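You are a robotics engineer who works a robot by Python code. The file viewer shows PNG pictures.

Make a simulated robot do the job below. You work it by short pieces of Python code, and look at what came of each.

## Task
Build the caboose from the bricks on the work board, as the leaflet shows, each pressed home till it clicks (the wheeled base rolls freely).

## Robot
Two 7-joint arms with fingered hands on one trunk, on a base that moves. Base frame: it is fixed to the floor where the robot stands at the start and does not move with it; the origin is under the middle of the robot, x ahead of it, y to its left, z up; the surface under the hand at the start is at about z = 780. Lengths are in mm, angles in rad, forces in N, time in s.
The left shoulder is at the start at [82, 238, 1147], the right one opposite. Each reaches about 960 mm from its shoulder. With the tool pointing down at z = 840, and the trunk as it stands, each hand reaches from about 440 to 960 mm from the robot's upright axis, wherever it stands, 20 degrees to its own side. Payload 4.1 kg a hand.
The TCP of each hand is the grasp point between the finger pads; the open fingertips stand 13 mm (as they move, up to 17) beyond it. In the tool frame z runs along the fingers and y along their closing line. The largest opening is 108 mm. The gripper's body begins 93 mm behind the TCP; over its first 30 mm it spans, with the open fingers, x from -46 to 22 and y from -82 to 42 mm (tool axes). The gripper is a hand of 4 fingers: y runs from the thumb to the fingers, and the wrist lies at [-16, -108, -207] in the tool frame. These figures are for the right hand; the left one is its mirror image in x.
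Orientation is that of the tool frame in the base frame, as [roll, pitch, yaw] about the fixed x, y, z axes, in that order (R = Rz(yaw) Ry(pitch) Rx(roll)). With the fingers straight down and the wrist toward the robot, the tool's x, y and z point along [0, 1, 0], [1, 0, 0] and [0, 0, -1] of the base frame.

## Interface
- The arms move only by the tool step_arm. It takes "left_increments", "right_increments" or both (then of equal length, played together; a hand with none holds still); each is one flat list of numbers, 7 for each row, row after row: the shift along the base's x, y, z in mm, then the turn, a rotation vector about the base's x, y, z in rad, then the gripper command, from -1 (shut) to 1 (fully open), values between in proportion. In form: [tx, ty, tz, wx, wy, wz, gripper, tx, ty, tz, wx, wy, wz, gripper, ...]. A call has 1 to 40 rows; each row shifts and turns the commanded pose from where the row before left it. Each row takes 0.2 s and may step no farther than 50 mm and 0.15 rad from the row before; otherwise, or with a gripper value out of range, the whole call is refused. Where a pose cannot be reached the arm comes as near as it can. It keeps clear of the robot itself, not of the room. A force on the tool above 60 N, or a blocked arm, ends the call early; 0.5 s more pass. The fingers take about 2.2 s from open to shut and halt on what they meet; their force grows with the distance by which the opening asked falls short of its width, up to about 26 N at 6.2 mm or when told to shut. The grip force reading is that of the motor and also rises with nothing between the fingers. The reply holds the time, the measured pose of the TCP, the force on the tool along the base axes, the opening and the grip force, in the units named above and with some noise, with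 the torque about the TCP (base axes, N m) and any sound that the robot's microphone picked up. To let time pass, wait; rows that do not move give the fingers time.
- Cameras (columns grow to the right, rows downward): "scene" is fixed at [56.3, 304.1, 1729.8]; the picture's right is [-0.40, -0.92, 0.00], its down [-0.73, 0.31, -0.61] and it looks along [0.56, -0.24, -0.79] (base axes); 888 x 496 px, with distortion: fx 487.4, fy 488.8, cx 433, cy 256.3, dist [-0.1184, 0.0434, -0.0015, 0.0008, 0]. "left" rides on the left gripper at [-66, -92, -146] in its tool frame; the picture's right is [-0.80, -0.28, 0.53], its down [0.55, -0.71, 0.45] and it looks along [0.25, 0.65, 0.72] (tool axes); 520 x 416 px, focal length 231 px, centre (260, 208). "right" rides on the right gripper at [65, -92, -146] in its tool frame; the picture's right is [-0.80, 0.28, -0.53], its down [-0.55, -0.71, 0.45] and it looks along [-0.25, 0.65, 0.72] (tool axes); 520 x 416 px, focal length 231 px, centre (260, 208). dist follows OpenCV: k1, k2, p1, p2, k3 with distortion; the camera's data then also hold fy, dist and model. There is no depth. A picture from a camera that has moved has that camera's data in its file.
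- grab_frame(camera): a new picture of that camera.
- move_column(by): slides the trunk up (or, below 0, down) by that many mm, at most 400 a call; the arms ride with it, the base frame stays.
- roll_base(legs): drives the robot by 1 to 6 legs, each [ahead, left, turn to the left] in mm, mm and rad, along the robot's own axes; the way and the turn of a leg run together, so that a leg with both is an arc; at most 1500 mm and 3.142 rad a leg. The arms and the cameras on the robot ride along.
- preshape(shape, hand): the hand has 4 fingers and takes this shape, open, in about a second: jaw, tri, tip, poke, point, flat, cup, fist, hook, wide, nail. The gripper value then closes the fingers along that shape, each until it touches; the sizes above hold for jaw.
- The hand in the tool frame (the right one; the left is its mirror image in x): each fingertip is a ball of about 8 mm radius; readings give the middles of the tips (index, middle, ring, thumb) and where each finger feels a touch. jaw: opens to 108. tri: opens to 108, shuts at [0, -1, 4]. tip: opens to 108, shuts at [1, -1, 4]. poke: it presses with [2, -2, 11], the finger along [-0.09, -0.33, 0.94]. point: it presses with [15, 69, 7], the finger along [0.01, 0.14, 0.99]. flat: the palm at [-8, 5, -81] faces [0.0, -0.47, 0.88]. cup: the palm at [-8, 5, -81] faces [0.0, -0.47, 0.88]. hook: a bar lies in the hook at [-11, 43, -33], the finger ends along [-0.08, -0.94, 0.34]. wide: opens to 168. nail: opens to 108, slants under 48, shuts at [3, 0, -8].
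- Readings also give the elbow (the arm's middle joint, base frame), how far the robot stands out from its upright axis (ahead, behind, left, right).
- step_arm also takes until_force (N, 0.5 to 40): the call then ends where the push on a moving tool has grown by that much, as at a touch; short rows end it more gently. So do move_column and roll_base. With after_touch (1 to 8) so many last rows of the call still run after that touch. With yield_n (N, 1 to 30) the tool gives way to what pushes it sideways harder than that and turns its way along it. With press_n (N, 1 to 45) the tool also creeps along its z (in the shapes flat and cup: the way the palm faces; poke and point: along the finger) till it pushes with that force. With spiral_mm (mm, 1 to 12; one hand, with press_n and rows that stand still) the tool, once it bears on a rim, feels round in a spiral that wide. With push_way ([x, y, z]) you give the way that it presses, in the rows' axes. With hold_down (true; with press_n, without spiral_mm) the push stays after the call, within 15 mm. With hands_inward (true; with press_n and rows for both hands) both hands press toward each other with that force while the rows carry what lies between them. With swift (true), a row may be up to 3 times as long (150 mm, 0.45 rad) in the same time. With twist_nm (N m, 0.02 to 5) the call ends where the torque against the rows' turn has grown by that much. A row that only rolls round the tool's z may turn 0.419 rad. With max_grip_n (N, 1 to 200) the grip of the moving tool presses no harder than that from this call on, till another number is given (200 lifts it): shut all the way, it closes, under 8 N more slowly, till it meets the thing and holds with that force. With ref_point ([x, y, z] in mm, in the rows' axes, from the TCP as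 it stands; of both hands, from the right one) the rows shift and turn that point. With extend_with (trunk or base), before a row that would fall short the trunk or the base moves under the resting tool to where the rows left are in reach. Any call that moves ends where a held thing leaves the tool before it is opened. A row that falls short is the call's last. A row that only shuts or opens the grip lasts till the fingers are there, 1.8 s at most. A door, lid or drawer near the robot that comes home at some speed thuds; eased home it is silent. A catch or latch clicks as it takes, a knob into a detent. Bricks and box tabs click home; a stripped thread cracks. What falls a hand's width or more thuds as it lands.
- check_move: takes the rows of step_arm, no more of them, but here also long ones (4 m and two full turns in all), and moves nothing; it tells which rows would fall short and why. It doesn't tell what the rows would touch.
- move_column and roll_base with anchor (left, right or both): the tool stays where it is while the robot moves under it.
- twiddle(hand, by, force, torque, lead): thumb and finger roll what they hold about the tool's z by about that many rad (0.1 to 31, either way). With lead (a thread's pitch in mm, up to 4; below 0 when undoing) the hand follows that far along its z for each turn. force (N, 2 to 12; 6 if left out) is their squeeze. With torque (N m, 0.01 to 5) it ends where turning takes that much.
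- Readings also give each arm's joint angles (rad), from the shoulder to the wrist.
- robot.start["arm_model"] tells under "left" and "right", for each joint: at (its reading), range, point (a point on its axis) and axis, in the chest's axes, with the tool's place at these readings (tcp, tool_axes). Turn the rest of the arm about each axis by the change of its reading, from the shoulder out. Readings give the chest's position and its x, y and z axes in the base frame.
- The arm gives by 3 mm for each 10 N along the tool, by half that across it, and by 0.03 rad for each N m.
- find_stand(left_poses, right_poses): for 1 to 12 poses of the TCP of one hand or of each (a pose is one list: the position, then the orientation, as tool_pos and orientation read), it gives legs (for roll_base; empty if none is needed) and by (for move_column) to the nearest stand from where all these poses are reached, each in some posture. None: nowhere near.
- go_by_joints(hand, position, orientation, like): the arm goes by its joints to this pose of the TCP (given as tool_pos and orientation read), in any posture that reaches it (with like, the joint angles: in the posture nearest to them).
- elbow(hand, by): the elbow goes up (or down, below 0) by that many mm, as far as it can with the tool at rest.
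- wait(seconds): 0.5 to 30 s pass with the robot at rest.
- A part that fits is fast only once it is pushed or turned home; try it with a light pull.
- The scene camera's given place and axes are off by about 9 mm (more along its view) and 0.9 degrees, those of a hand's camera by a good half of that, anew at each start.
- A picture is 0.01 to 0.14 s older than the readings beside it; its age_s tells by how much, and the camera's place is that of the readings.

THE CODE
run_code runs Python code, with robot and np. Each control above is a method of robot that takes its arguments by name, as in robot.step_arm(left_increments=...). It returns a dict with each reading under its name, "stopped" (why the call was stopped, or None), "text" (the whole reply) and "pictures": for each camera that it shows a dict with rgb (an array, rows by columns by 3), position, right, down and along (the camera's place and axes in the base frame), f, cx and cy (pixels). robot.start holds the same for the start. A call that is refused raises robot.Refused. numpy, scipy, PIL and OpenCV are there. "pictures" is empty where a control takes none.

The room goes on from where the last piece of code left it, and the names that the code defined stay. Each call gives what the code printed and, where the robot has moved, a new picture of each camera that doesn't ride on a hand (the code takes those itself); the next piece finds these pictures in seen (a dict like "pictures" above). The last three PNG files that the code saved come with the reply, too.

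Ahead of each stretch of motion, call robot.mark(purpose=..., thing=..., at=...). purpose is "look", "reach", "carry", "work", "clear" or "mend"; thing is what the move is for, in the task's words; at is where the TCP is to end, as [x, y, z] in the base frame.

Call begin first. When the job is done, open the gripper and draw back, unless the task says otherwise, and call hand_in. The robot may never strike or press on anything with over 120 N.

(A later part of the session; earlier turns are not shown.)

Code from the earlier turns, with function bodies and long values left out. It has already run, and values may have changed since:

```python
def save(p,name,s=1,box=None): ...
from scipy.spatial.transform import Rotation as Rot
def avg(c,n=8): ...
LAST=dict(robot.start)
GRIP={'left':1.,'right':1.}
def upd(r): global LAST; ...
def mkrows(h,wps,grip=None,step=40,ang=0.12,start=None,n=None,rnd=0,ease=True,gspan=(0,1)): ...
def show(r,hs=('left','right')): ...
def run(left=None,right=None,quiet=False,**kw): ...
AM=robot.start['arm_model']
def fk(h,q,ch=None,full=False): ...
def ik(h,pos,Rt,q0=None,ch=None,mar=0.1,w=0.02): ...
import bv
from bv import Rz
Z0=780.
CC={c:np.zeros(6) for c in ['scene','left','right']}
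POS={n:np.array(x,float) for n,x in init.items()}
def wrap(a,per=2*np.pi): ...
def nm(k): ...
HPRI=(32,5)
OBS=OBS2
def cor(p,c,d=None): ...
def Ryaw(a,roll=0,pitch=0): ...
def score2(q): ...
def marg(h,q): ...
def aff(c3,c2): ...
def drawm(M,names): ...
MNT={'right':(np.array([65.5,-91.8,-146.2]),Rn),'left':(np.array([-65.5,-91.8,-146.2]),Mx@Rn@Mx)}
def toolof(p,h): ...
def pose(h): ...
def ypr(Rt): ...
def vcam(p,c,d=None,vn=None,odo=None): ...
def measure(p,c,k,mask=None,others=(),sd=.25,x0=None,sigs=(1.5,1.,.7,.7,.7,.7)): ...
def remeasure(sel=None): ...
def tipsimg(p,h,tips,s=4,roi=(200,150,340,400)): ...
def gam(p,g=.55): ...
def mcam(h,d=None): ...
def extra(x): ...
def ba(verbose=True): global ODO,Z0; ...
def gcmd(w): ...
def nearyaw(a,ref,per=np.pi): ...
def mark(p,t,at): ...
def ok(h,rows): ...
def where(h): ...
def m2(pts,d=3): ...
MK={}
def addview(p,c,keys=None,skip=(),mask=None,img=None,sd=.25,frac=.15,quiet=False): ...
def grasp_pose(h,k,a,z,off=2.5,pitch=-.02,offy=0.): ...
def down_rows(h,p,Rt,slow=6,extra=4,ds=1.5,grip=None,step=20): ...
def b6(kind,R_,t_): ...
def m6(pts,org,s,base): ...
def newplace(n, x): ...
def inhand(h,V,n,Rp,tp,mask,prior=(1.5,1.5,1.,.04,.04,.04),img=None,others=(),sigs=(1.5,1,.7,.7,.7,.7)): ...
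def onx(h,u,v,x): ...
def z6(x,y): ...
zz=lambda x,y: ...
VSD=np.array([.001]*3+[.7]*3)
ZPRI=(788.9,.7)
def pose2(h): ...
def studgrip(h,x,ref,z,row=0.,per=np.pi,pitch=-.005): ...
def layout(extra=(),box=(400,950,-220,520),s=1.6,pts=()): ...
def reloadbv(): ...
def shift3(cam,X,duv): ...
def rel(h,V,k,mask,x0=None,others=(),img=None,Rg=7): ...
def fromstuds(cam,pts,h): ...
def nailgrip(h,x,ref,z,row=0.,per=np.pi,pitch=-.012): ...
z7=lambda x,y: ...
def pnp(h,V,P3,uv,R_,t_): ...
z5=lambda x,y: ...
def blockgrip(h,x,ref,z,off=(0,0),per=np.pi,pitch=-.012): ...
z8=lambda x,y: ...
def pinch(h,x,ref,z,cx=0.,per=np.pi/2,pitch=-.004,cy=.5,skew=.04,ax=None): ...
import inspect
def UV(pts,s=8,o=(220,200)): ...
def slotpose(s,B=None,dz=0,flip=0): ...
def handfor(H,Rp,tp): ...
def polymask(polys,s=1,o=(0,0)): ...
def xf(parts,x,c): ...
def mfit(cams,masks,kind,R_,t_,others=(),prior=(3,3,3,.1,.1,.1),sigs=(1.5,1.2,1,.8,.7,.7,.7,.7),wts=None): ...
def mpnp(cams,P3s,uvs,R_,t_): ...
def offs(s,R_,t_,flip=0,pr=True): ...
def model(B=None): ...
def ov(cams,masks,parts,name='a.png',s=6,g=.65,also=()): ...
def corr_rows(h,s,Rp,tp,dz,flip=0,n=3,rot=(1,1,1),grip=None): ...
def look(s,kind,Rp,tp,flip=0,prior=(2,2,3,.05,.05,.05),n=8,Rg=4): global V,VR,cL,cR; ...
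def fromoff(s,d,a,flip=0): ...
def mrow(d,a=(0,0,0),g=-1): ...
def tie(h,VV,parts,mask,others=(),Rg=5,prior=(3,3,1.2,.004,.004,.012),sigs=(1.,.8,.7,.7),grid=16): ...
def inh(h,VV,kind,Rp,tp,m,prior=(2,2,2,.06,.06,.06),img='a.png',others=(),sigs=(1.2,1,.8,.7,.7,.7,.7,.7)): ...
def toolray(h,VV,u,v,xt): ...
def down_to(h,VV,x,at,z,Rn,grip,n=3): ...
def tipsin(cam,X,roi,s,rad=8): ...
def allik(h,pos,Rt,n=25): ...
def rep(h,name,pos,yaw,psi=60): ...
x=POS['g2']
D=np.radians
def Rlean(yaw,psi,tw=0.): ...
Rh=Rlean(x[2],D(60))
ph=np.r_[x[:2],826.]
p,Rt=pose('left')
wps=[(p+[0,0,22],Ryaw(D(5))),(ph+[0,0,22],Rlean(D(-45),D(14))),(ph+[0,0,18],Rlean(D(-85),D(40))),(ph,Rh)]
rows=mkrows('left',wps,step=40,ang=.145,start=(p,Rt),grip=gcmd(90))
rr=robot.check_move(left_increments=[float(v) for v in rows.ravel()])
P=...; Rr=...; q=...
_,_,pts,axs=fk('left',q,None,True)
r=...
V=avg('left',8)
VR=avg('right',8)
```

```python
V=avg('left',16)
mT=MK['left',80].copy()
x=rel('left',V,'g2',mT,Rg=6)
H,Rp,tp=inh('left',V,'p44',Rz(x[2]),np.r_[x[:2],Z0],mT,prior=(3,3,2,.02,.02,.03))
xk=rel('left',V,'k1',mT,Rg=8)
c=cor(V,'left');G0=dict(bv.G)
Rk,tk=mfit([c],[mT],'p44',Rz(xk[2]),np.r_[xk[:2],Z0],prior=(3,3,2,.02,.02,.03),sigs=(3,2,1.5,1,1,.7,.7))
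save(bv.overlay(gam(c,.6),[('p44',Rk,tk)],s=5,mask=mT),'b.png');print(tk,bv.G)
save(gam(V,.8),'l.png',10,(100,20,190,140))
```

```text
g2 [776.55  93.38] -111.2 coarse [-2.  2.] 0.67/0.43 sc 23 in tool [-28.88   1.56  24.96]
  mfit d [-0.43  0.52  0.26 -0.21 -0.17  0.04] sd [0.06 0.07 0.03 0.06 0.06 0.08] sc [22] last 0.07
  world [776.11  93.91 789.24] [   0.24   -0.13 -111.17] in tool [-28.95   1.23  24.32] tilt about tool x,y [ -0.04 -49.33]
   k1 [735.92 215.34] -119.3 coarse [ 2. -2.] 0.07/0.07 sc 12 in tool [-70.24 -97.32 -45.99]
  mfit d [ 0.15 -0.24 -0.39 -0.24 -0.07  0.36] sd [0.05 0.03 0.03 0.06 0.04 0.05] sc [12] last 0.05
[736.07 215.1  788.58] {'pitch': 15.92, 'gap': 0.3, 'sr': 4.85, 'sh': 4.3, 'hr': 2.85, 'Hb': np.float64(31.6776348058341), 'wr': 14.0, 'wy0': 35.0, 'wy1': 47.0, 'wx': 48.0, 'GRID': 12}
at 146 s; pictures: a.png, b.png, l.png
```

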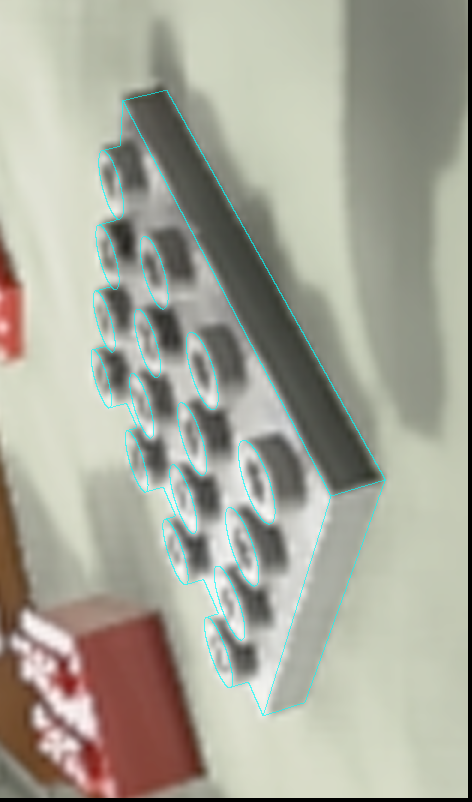

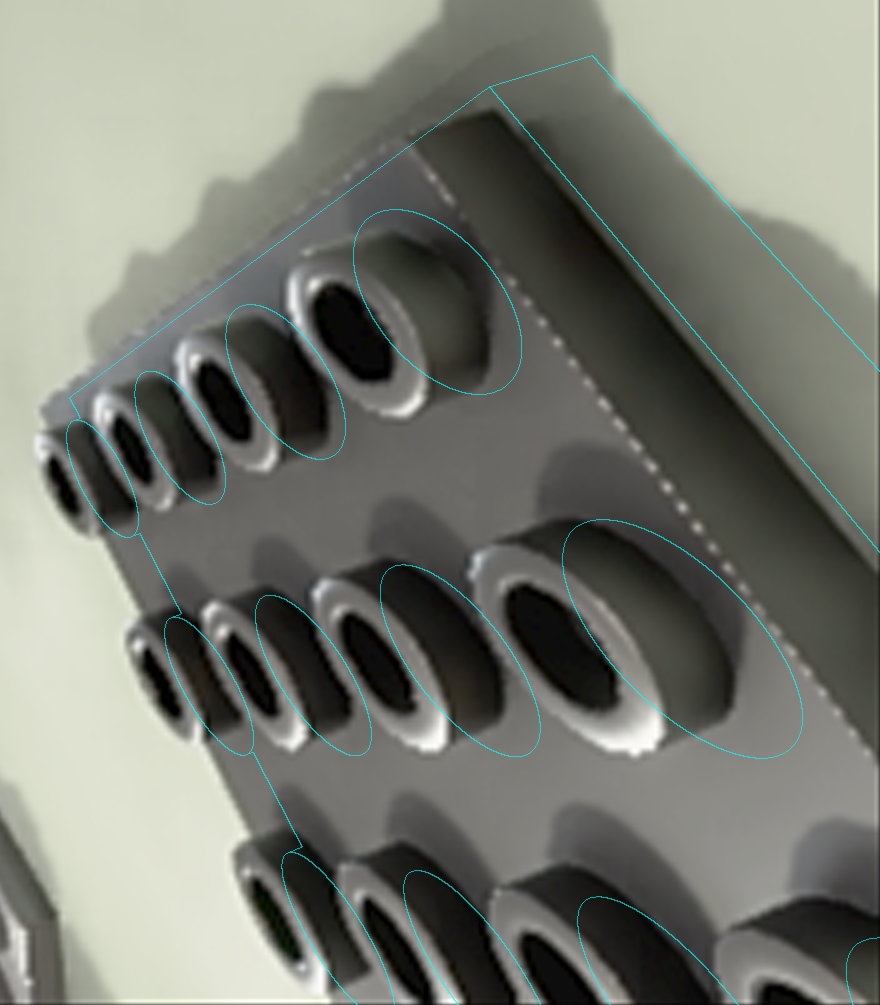

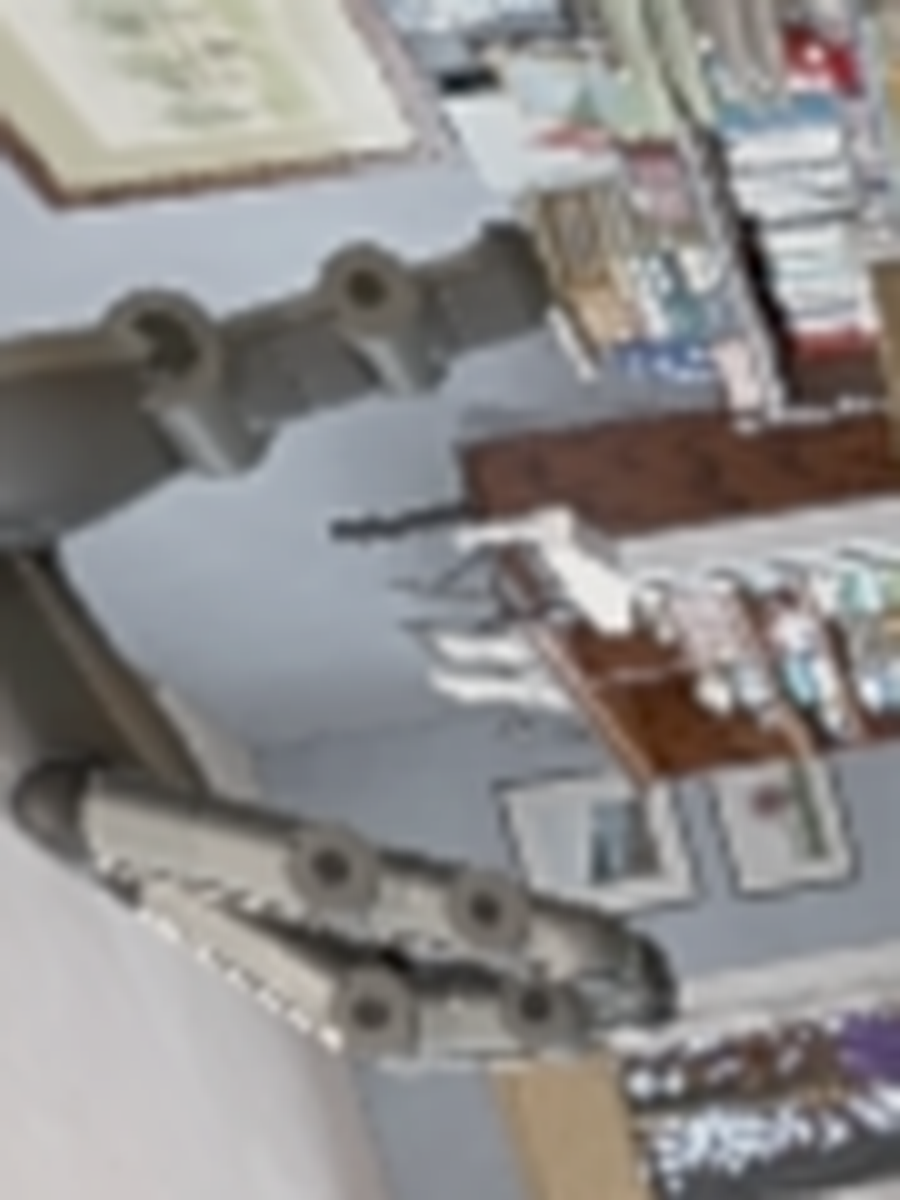

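```python
print(CC,MNT)
P=15.92;st=np.array([[(i-1.5)*P,(j-1.5)*P,10.7] for i in range(4) for j in range(4)])
uvp=bv.proj(c,st@Rk.T+tk);print(np.c_[st[:,:2],uvp*2])
```

```text
{'scene': array([ 0.01, -0.  ,  0.01, -3.64, -6.96,  4.54]), 'left': array([-0.  ,  0.  , -0.01, -3.69, -0.93, -1.5 ]), 'right': array([ 0.01, -0.  ,  0.  ,  0.29,  0.75,  9.09])} {'right': (array([  65.5,  -91.8, -146.2]), array([[-0.8 , -0.55, -0.25],
       [ 0.28, -0.71,  0.65],
       [-0.53,  0.45,  0.72]])), 'left': (array([ -65.5,  -91.8, -146.2]), array([[-0.8 ,  0.55,  0.25],
       [-0.28, -0.71,  0.65],
       [ 0.53,  0.45,  0.72]]))}
[[ -23.88  -23.88 1290.09 1145.97]
 [ -23.88   -7.96 1080.71 1032.21]
 [ -23.88    7.96  961.17  967.26]
 [ -23.88   23.88  883.86  925.26]
 [  -7.96  -23.88 1089.78  868.33]
 [  -7.96   -7.96  958.59  836.16]
 [  -7.96    7.96  876.74  816.09]
 [  -7.96   23.88  820.82  802.38]
 [   7.96  -23.88  955.55  682.27]
 [   7.96   -7.96  868.64  691.77]
 [   7.96    7.96  810.84  698.08]
 [   7.96   23.88  769.62  702.58]
 [  23.88  -23.88  859.33  548.9 ]
 [  23.88   -7.96  799.64  581.  ]
 [  23.88    7.96  757.97  603.4 ]
 [  23.88   23.88  727.22  619.93]]
at 146 s; pictures: none, as the robot has not moved
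```

```python
P3=st[[12,13,14,15,8,9,10,11,6,7]]
uv=UV([(828,563),(778,587),(740,610),(715,623),(915,688),(840,690),(787,697),(757,700),(838,805),(800,790)],2,(0,0))
Rk,tk=pnp('left',V,P3,uv,Rk,tk);print(tk,Rot.from_matrix(Rk).as_euler('xyz',degrees=True))
Rk,tk=mfit([c],[mT],'p44',Rk,tk,prior=(3,3,3,.05,.05,.05),sigs=(2,1.5,1,1,.7,.7,.7))
print(tk,Rot.from_matrix(Rk).as_euler('xyz',degrees=True),POS['k1'])
# stud geometry from the close view
def geo(cam,m,kind,R_,t_,keys=('sh','sr','hr','gap'),th=True):
    G0=dict(bv.G);K0=dict(bv.KIND)
    def b(x):
        for k,v in zip(keys,x[6:]): bv.G[k]=G0[k]+v
        bv.KIND[kind]=K0[kind][:2]+(K0[kind][2]+x[-1],)
        return b6(kind,R_,t_)(x[:6])
    f=bv.fit(cam,b,np.zeros(7+len(keys)),[.1]*3+[.003]*3+[.12]*(len(keys)+1),mask=m,sigs=(1,.8,.7,.7,.7,.7))
    out={k:round(G0[k]+v,2) for k,v in zip(keys,f['x'][6:])};out['h']=round(K0[kind][2]+f['x'][-1],2)
    img=bv.overlay(gam(cam,.6),b(f['x']),s=4,mask=m)
    bv.G.update(G0);bv.KIND.update(K0);print(out,f['x'][:6],f['sd'][6:]);return img
save(geo(c,mT,'p44',Rk,tk),'b.png')
geo(c,mT,'p44',Rp,tp)
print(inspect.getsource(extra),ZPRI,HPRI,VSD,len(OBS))
```

```text
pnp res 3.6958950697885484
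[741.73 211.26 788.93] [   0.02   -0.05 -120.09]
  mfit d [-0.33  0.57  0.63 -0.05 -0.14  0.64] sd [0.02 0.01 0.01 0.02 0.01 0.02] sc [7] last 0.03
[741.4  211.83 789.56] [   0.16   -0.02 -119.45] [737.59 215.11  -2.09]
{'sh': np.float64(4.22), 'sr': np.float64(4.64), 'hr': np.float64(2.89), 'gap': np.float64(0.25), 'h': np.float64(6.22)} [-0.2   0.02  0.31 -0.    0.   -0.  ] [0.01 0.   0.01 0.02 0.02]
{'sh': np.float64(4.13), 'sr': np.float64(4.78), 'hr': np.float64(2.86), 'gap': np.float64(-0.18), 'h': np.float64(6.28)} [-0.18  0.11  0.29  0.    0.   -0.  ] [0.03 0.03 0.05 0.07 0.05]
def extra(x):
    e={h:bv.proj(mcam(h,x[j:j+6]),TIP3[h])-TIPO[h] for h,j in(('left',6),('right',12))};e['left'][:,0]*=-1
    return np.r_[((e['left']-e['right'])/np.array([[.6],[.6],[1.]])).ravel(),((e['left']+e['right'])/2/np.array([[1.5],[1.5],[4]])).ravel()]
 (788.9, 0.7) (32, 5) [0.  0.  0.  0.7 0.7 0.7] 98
at 146 s; pictures: b.png
```

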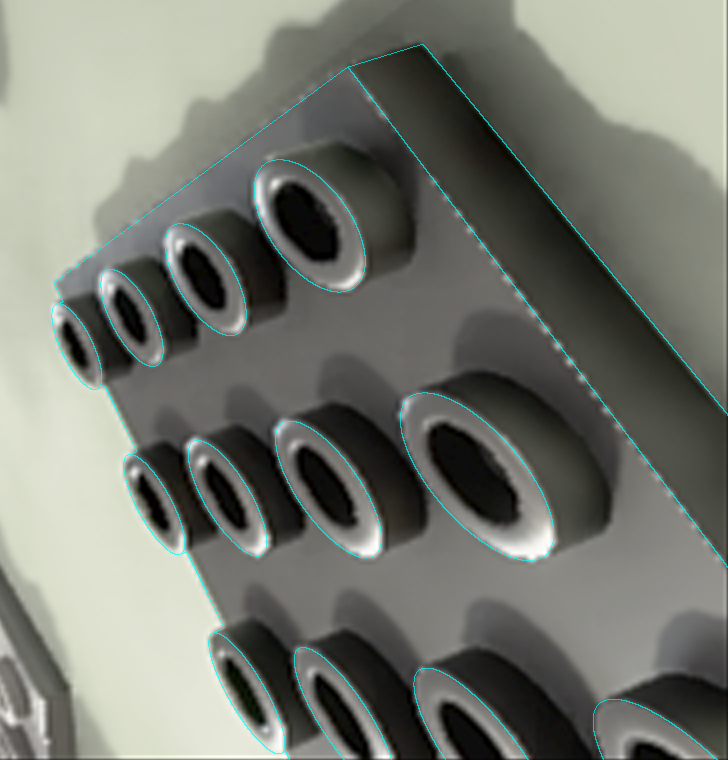

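```python
bv.G.update(sh=4.2,sr=4.7,hr=2.9,gap=.15)
VR=avg('right',24);p,Rt=toolof(V,'left')
X=p+np.array(LAST['left_fingertips'])[[0,3]]@Rt.T;print(p,X)
mRR=polymask([[(100,170),(330,350),(420,430),(520,480),(600,490),(590,430),(520,350),(480,280),(490,190),(250,0),(0,0),(0,100)]],5,(0,0))
cR=tie('right',VR,[('p44',Rp,tp),('p44',Rk,tk)][:1],mRR,others=model(),Rg=4,prior=(6,6,1,.002,.002,.004))
im=tipsin(gam(cR,.8),X,(65,55,135,110),18,rad=7)
save(im,'r.png');save(bv.overlay(gam(cR,.8),[('p44',Rp,tp)],roi=(65,55,135,110),s=18),'b.png')
```

```text
[770.66  97.42 826.51] [[751.43  39.23 824.96]
 [797.92 152.17 831.29]]
  tie right [-3.53  8.45  0.    0.02  0.01 -0.09] sc 24 coarse [-4. -2.] 0.37/0.35
at 146 s; pictures: r.png, b.png
```

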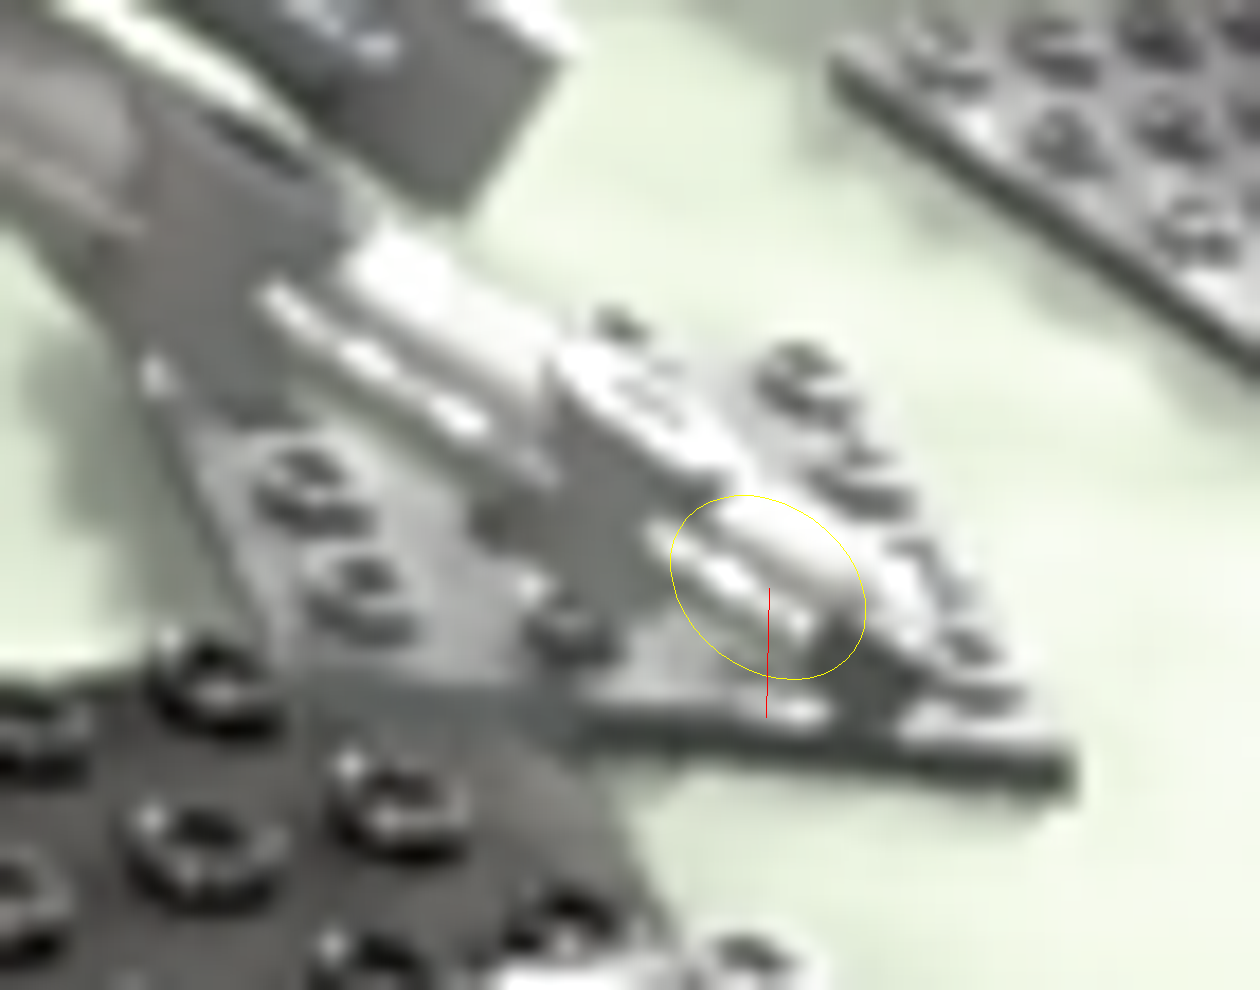

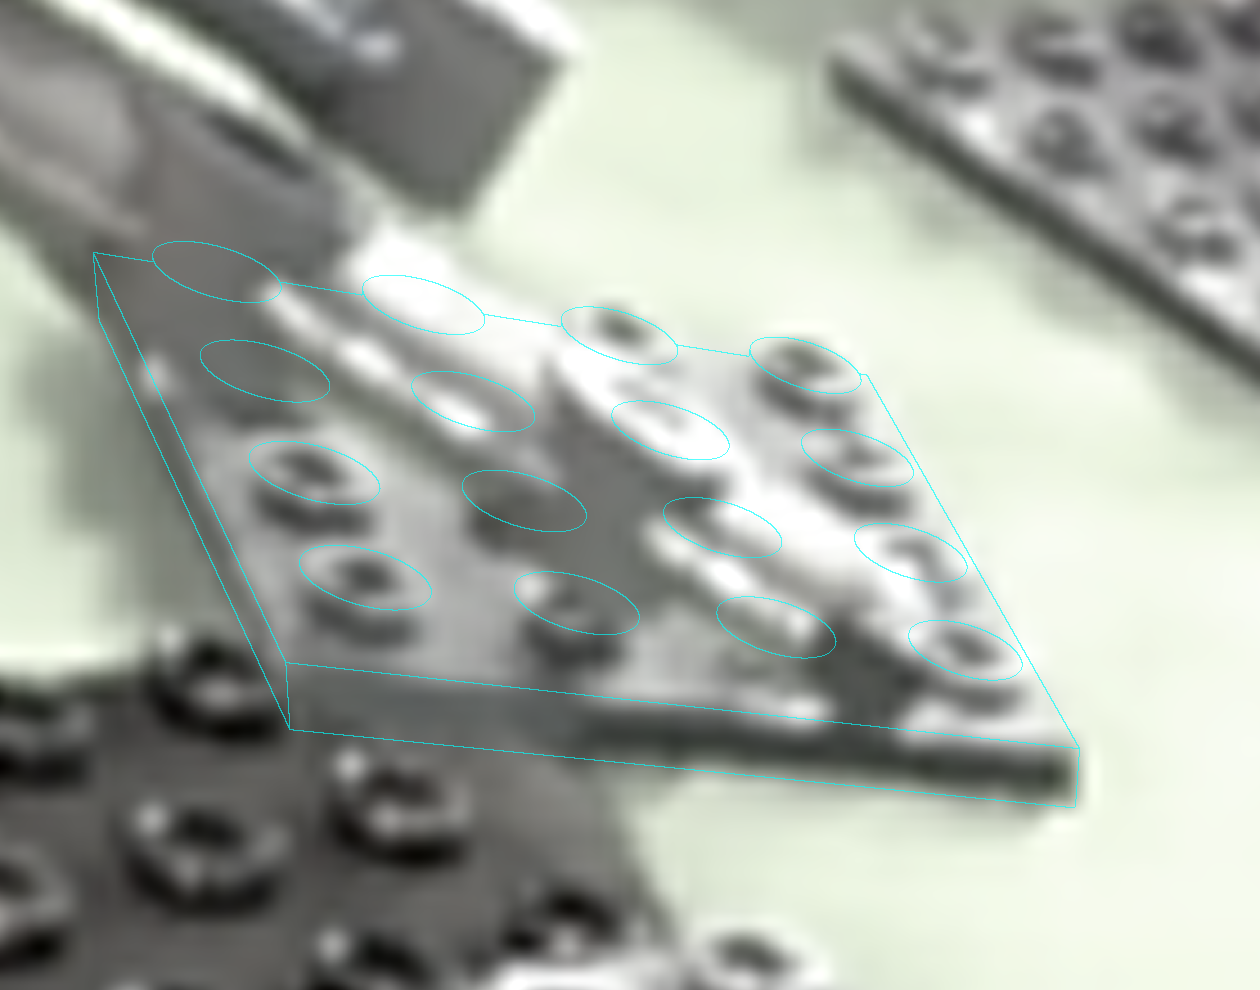

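```python
p,Rt=toolof(V,'left');ax=np.radians(-111.2)
Rn=Ryaw(ax+D(1.2),roll=D(58.5),pitch=D(-2.1))
tipI,tipT=np.array([0,38,3.5]),np.array([4.5,-38,2.7])
mid=(tipI+tipT)/2+[0,.5,2.]
tgt=np.r_[tp[:2],0]-Rn@mid;tgt[2]=804.
print(tgt,Rn@tipI,Rn@tipT,tgt+Rn@[-66,-92,-146])
rows=mkrows('left',[(tgt,Rn)],n=5,start=(p,Rt),grip=gcmd(72),gspan=(0,.6))
w=np.array([.3,.35,.25,.1,0])
for j in(0,1,3,4,5): rows[:,j]=rows[:,j].sum()*w
r=run(left=rows);print(r['left_fingertips'])
V=avg('left',12);p,Rt=toolof(V,'left')
mT=MK['left',64]|MK['left',80]
H,Rp,tp=inh('left',V,'p44',Rp,tp,mT,prior=(3,3,2,.02,.02,.03),sigs=(2,1.5,1.2,1,.8,.7,.7,.7))
X=p+np.array(LAST['left_fingertips'])[[0,3]]@Rt.T;print('tips over plate bottom',(X-tp)@Rp)
save(tipsin(gam(cor(V,'left'),.7),X,(225,185,325,345),8,rad=7),'l.png')
```

```text
[771.1   96.29 804.  ] [-10.21 -36.77  -0.44] [17.39 34.18  1.03] [653.41 237.75 820.63]
t 148.0 stopped: None
  left pos [771.2, 98.4, 803.7] ori [3.079, -1.025, -0.293] F [-0.6, -0.4, -0.3] T [0.02, 0.02, 0.0] w 73.5 gf 0.0
   left joints allow a turn about the tool's z of : [4.014, -1.745]
[[-0.6, 43.0, 3.9], [9.5, -5.2, -51.6], [27.0, -7.9, -60.4], [5.1, -45.6, 3.5]]
  mfit d [-2.25  0.86  1.5   0.2   0.01  0.31] sd [0.07 0.07 0.03 0.06 0.08 0.09] sc [18] last 0.02
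  world [773.86  94.77 790.74] [   0.15    0.05 -110.86] in tool [-9.38  0.15  9.92] tilt about tool x,y [  1.91 -48.96]
tips over plate bottom [[ 42.48   0.1   12.06]
 [-46.28   1.26  14.18]]
at 148 s; pictures: scene, a.png, l.png
```

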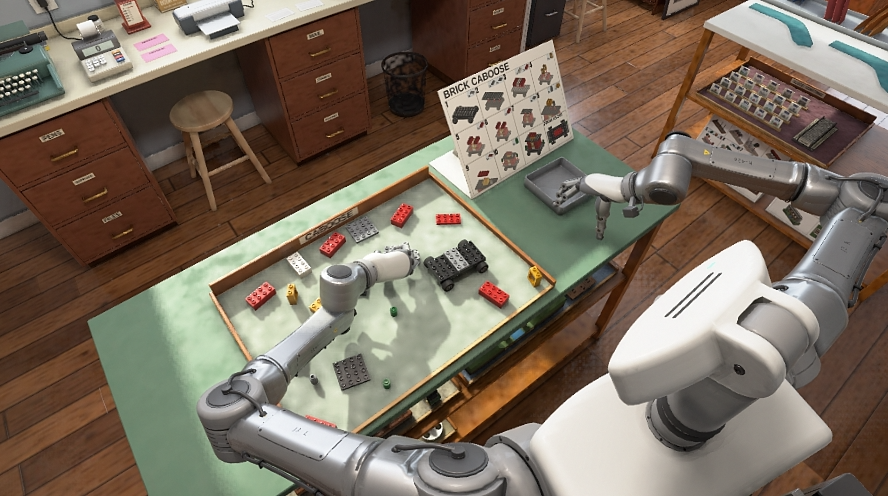

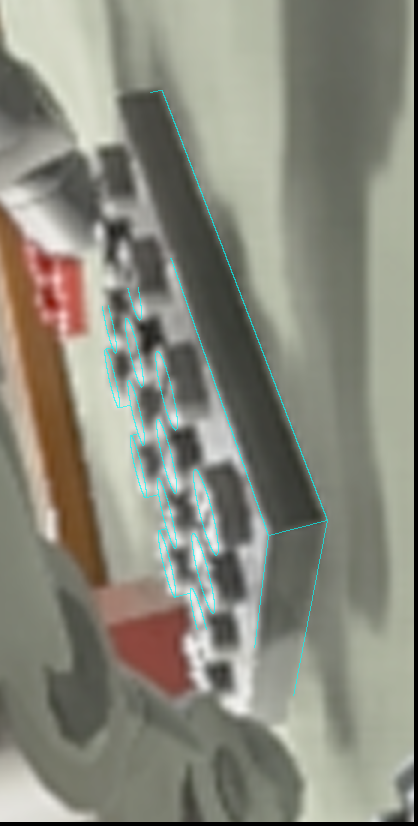

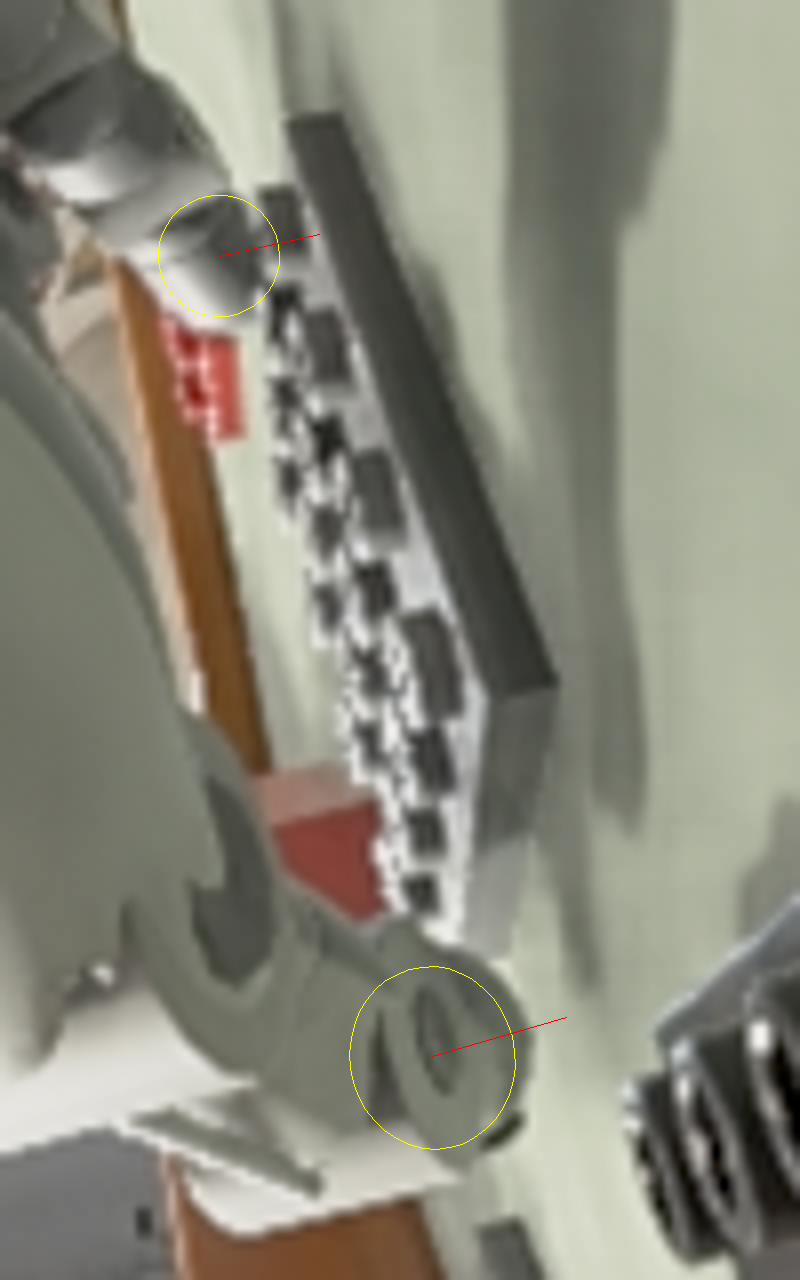

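```python
g=gcmd(68)
d=Rp[:,0]*1.5
r=run(left=[[d[0],d[1],-2,0,0,0,g]]+[[0,0,0,0,0,0,g]]*4,press_n=2.5,push_way=[0,0,-1]);print(r['left_fingertips'],r.get('left_touch'))
def sidelook(Rp,tp,kind='p44'):
    global V
    V=avg('left',12);p,Rt=toolof(V,'left')
    H,Rp,tp=inh('left',V,kind,Rp,tp,mT,prior=(3,3,3,.05,.05,.05),sigs=(2,1.5,1.2,1,.8,.7,.7,.7))
    X=p+np.array(LAST['left_fingertips'])[[0,3]]@Rt.T;print('tips in plate frame',(X-tp)@Rp)
    save(tipsin(gam(cor(V,'left'),.7),X,(225,185,325,345),8,rad=7),'l.png');return H,Rp,tp
H,Rp,tp=sidelook(Rp,tp)
```

```text
t 149.1 stopped: None
  left pos [770.5, 96.7, 799.7] ori [3.076, -1.025, -0.292] F [-0.1, -0.6, 2.0] T [-0.06, 0.01, -0.07] w 70.2 gf 0.0
   left_mean force : [-0.73, -0.21, 0.52]
   right_mean force : [0.22, -0.18, -0.02]
   left joints allow a turn about the tool's z of : [4.014, -1.745]
[[0.0, 42.2, 4.2], [9.0, -3.9, -50.7], [27.0, -7.9, -60.4], [4.3, -41.9, 2.5]] None
  mfit d [ 0.62 -0.75 -0.79  0.08  0.03 -0.07] sd [0.06 0.06 0.02 0.05 0.07 0.11] sc [14] last 0.02
  world [774.48  94.01 789.95] [   0.09    0.11 -110.93] in tool [-5.05 -1.16  8.25] tilt about tool x,y [  2.   -48.94]
tips in plate frame [[ 43.12  -0.18   7.93]
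 [-41.09  -0.7    9.55]]
at 149 s; pictures: scene, a.png, l.png
```

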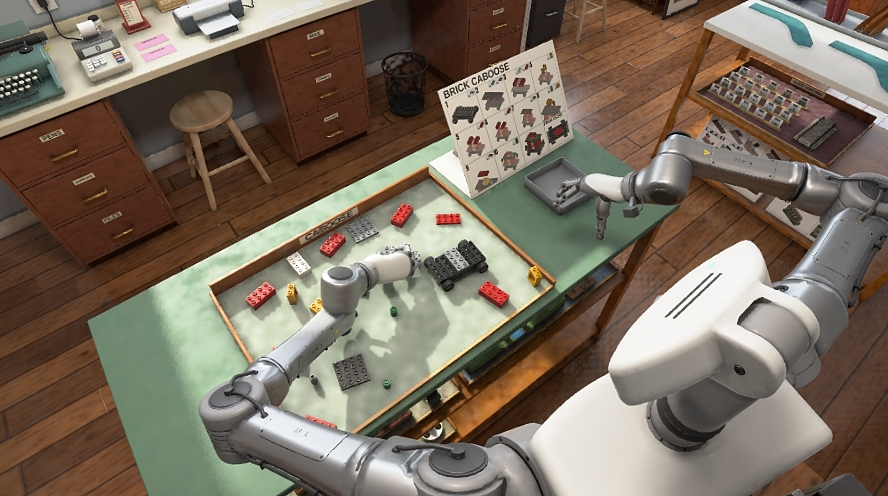

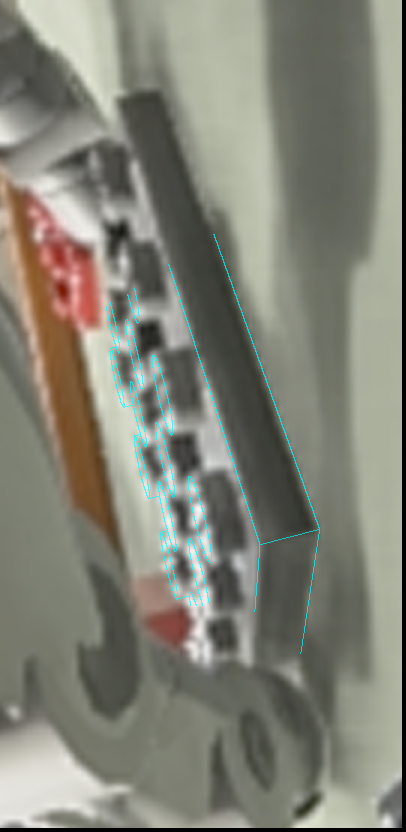

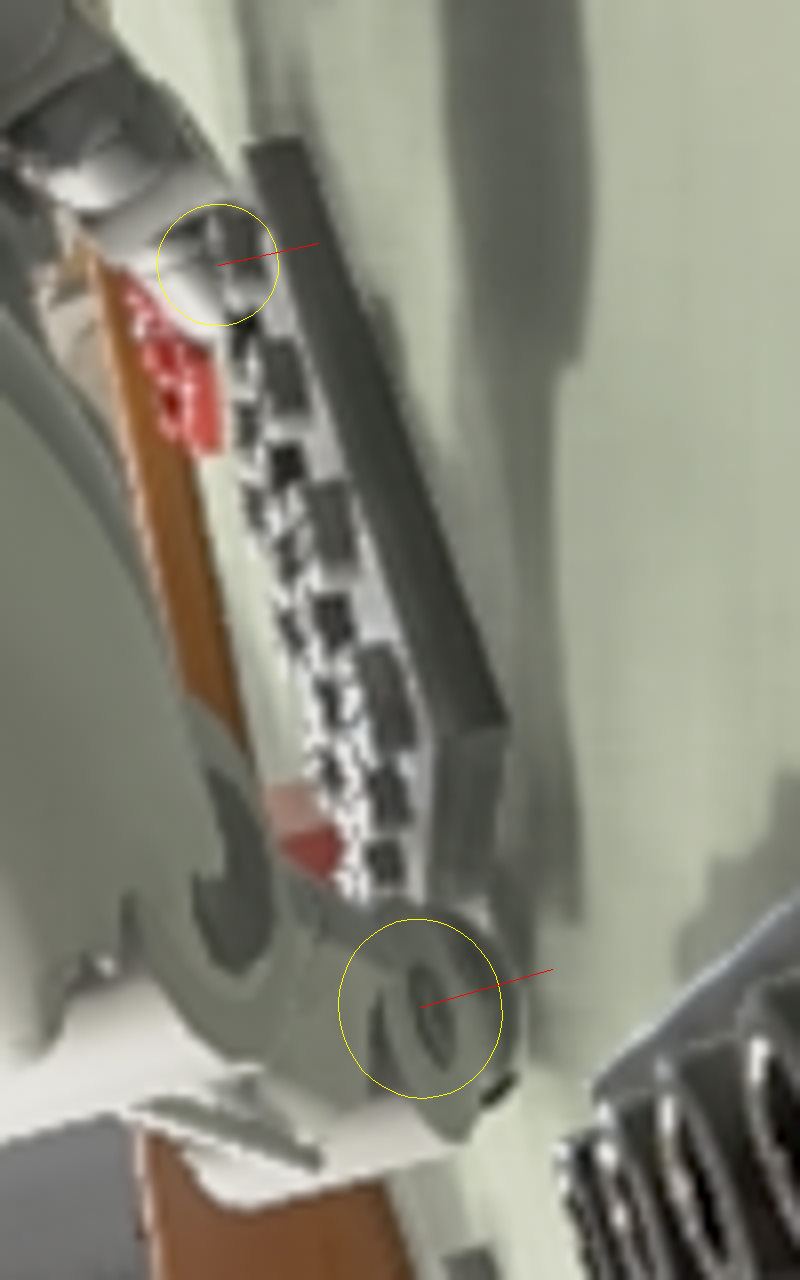

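```python
g=gcmd(48)
r=run(left=[[0,0,0,0,0,0,g]],max_grip_n=5);print(r['left_fingertips'],r.get('left_touch'))
if r['left_grip_force']<3.5:
    r=run(left=[[0,0,0,0,0,0,g]]*2);print(r['left_fingertips'],r.get('left_touch'))
H,Rp,tp=sidelook(Rp,tp)
```

```text
t 149.8 stopped: None
  left pos [769.7, 96.4, 802.7] ori [3.086, -1.03, -0.302] F [-2.2, 0.6, 9.8] T [0.12, -0.18, -0.09] w 60.6 gf 0.1
   left_mean force : [-0.96, 0.71, 3.59]
   right_mean force : [-0.13, -0.05, 0.09]
   left joints allow a turn about the tool's z of : [4.014, -1.745]
[[1.0, 36.3, 4.1], [9.0, -3.9, -50.7], [27.0, -7.9, -60.4], [2.8, -36.6, 3.5]] None
t 150.7 stopped: None
  left pos [768.7, 96.2, 804.0] ori [3.078, -1.03, -0.296] F [-2.3, 1.6, 13.6] T [-0.06, -0.13, -0.11] w 51.9 gf 3.2
   left_mean force : [-2.87, 0.64, 10.56]
   right_mean force : [-0.09, -0.12, -0.06]
   left joints allow a turn about the tool's z of : [4.014, -1.745]
[[-0.3, 30.8, 3.5], [9.8, -4.1, -51.1], [27.0, -7.9, -60.4], [2.7, -33.6, 2.7]] None
  mfit d [-0.66 -0.13 -0.23  0.18 -0.16  0.56] sd [0.07 0.08 0.03 0.07 0.09 0.11] sc [19] last 0.04
  world [773.82  93.88 789.72] [   0.18    0.34 -110.36] in tool [-8.18 -0.12 10.39] tilt about tool x,y [  2.07 -49.03]
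tips in plate frame [[ 30.54  -1.69  11.42]
 [-33.93  -1.13  12.07]]
at 151 s; pictures: scene, a.png, l.png
```

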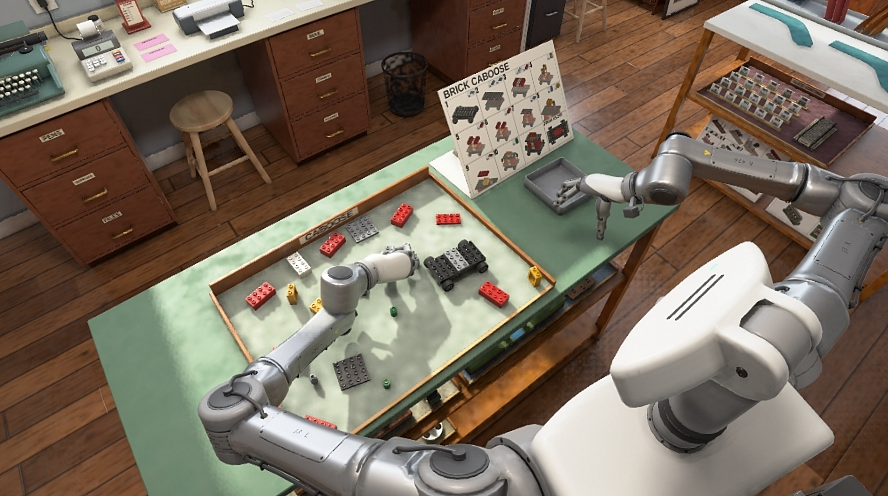

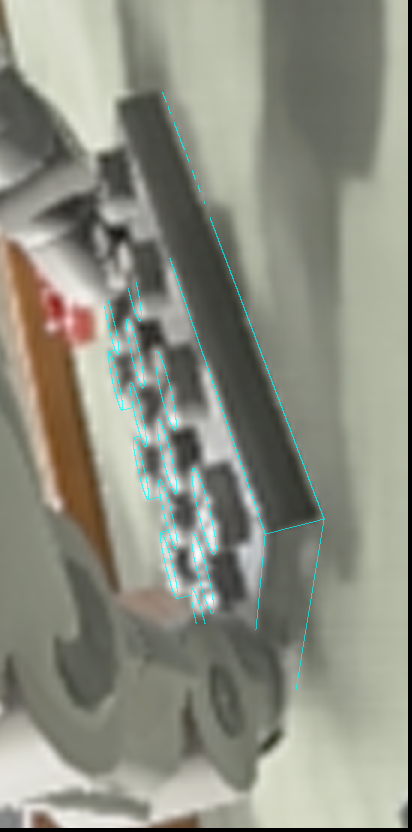

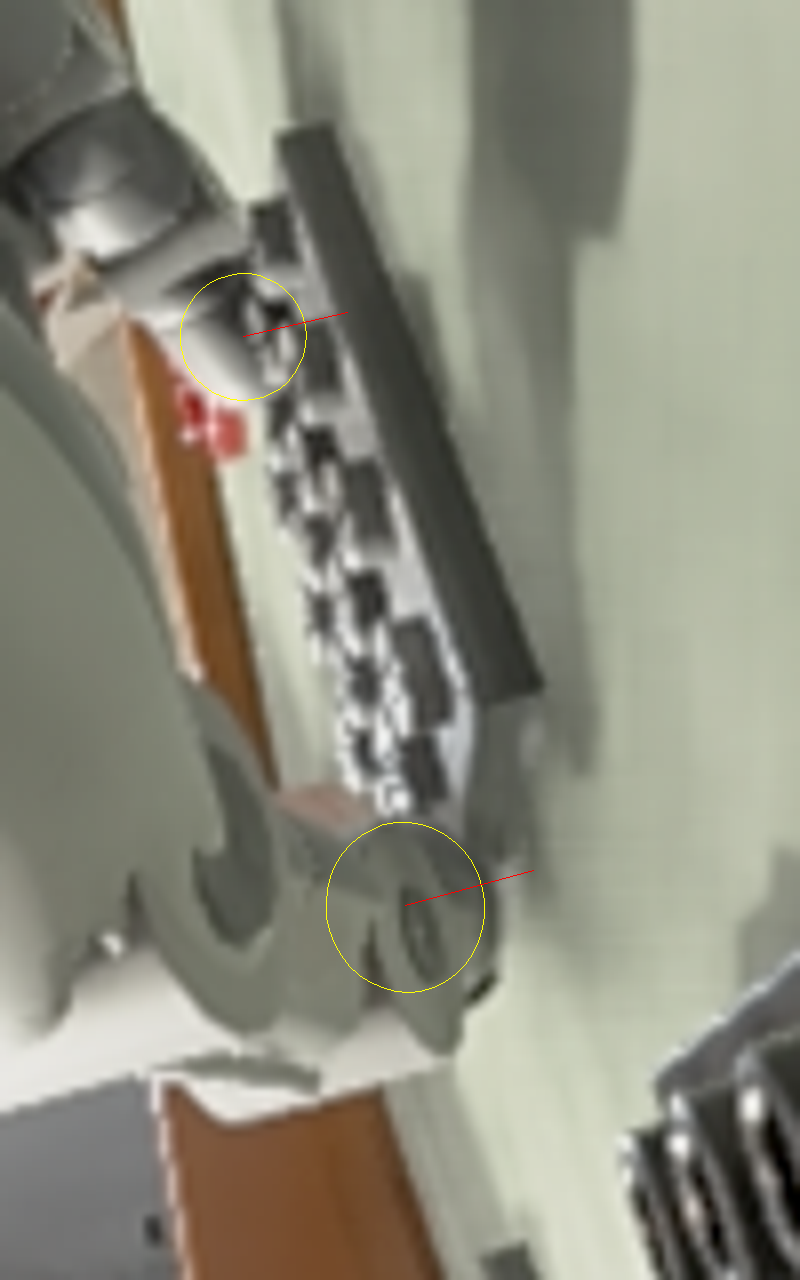

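```python
POS['g2']=np.array([772.5,96.,D(-110.5)])
def simik(h,rows,start=None,q=None,every=2):
    P,Rr=pose(h) if start is None else start;P=P.copy();q=np.array(LAST[h+'_joint angles'] if q is None else q);rg=np.array(AM[h]['range']);worst=0
    for i,w in enumerate(rows):
        P=P+w[:3];Rr=Rot.from_rotvec(w[3:6]).as_matrix()@Rr;q0=q;q,e1,e2=ik(h,P,Rr,q);worst=max(worst,np.abs(q-q0).max())
        if every and(i%every==0 or i==len(rows)-1): print(i,np.round(q,2),round(e1,1),'el',np.round(fk(h,q,None,True)[2][3]))
    print('  end q',np.round(q,2),'margin %.2f'%np.minimum(q-rg[:,0],rg[:,1]-q).min(),'max step %.2f'%worst);return (P,Rr),q
x=POS['w1'];p,Rt=pose('left')
yw=nearyaw(x[2]+np.pi/2,D(-110),np.pi);Rh=Ryaw(yw);ph=np.r_[x[:2],856.];print(np.degrees(yw))
wps=[(p+[0,0,22],Rt),(p+[-3,60,75],Ryaw(yw,roll=D(35))),(ph+[0,-20,22],Rh),(ph,Rh)]
rows=mkrows('left',wps,step=40,ang=.14,start=(p,Rt),grip=gcmd(70),rnd=1,gspan=(0,.2))
print(len(rows),ok('left',rows));st,q=simik('left',rows)
r2=mkrows('left',[(np.array([772,96,850.]),Rh),(np.array([679,22,870.]),Ryaw(D(-81.5)))],start=st);simik('left',r2,st,q,4)
S=avg('scene',4);save(S,'s.png',8,(230,230,350,340))
```

```text
-109.64629038293697
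10 True
0 [ 0.91  0.95 -1.35  1.58 -0.28  0.2   0.24] 0.0 el [ 410.  488. 1027.]
2 [ 1.29  1.05 -1.73  1.56 -0.24  0.36  0.6 ] 0.0 el [ 441.  486. 1145.]
4 [ 1.5   1.06 -1.95  1.4  -0.23  0.68  0.83] 0.0 el [ 448.  474. 1202.]
6 [ 1.54  1.02 -2.08  1.12 -0.22  1.07  0.92] 0.0 el [ 458.  460. 1209.]
8 [ 1.49  0.91 -2.19  0.75 -0.17  1.44  0.93] 0.0 el [ 480.  433. 1177.]
9 [ 1.45  0.9  -2.2   0.68 -0.16  1.48  0.89] 0.0 el [ 479.  434. 1164.]
  end q [ 1.45  0.9  -2.2   0.68 -0.16  1.48  0.89] margin 0.36 max step 0.21
0 [ 1.47  0.89 -2.19  0.73 -0.17  1.43  0.92] 0.0 el [ 482.  430. 1169.]
4 [ 1.55  0.74 -2.16  0.89 -0.16  1.22  1.12] 0.0 el [ 511.  369. 1180.]
8 [ 1.65  0.71 -2.13  1.22 -0.16  0.82  1.44] 0.0 el [ 515.  348. 1215.]
11 [ 1.78  0.76 -2.2   1.6  -0.17  0.38  1.75] 0.0 el [ 503.  354. 1264.]
  end q [ 1.78  0.76 -2.2   1.6  -0.17  0.38  1.75] margin 0.36 max step 0.20
at 151 s; pictures: scene, s.png
```

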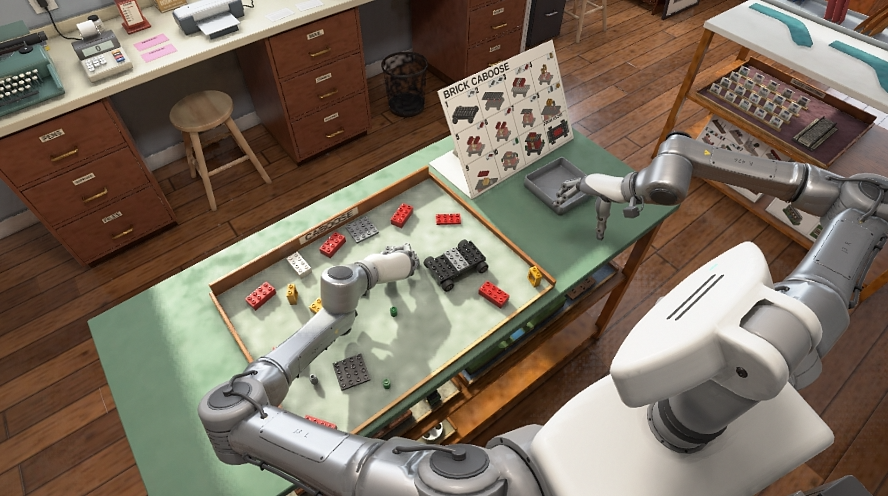

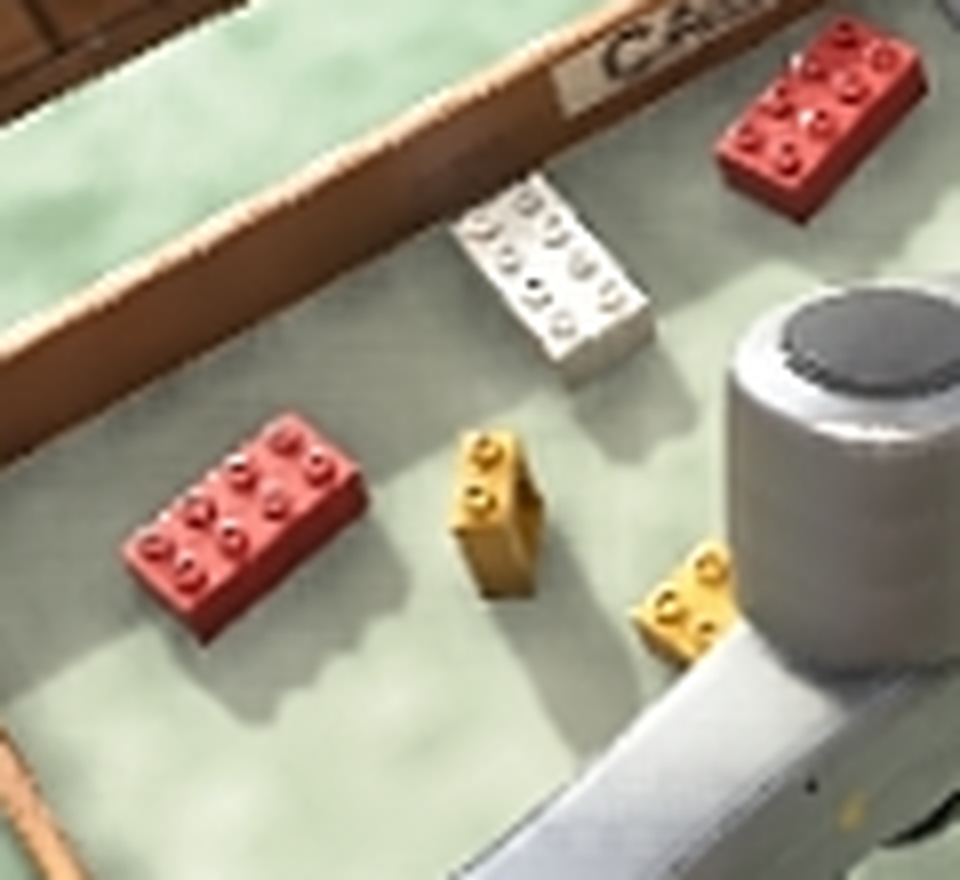

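```python
mark('reach','window (temporary handle for the 4x4 plate)',[x[0],x[1],820])
pre=np.array([[0,0,4,0,0,0,gcmd(66)]]);GRIP['left']=gcmd(66)
rows=mkrows('left',wps,step=34,ang=.12,start=(p,Rt),grip=gcmd(90),rnd=1)
r=run(left=np.r_[pre,rows])
if r['stopped'] is None:
    r=upd(robot.preshape(shape='tri',hand='left'));GRIP['left']=1.;print(r['left_fingertips'],r['left_joint angles'])
V=avg('left',12);x=rel('left',V,'w1',MK['left',80],img='a.png',Rg=6);save(V,'l.png',2)
```

```text
t 154.6 stopped: None
  left pos [756.5, 363.4, 854.4] ori [3.139, 0.003, -0.339] F [0.3, 0.2, 0.2] T [0.0, -0.02, 0.02] w 91.7 gf 0.0
   left joints allow a turn about the tool's z of : [0.349, -1.571]
[[-9.3, 60.1, 3.4], [9.5, 55.6, 5.3], [26.1, -7.6, -59.8], [7.7, -60.4, 2.0]] [1.426, 0.897, -2.15, 0.653, -0.199, 1.491, 0.901]
   w1 [754.66 359.22] 160.0 coarse [-2.  0.] 0.52/0.24 sc 25 in tool [ 0.29  3.3  64.33]
at 155 s; pictures: scene, a.png, l.png
```

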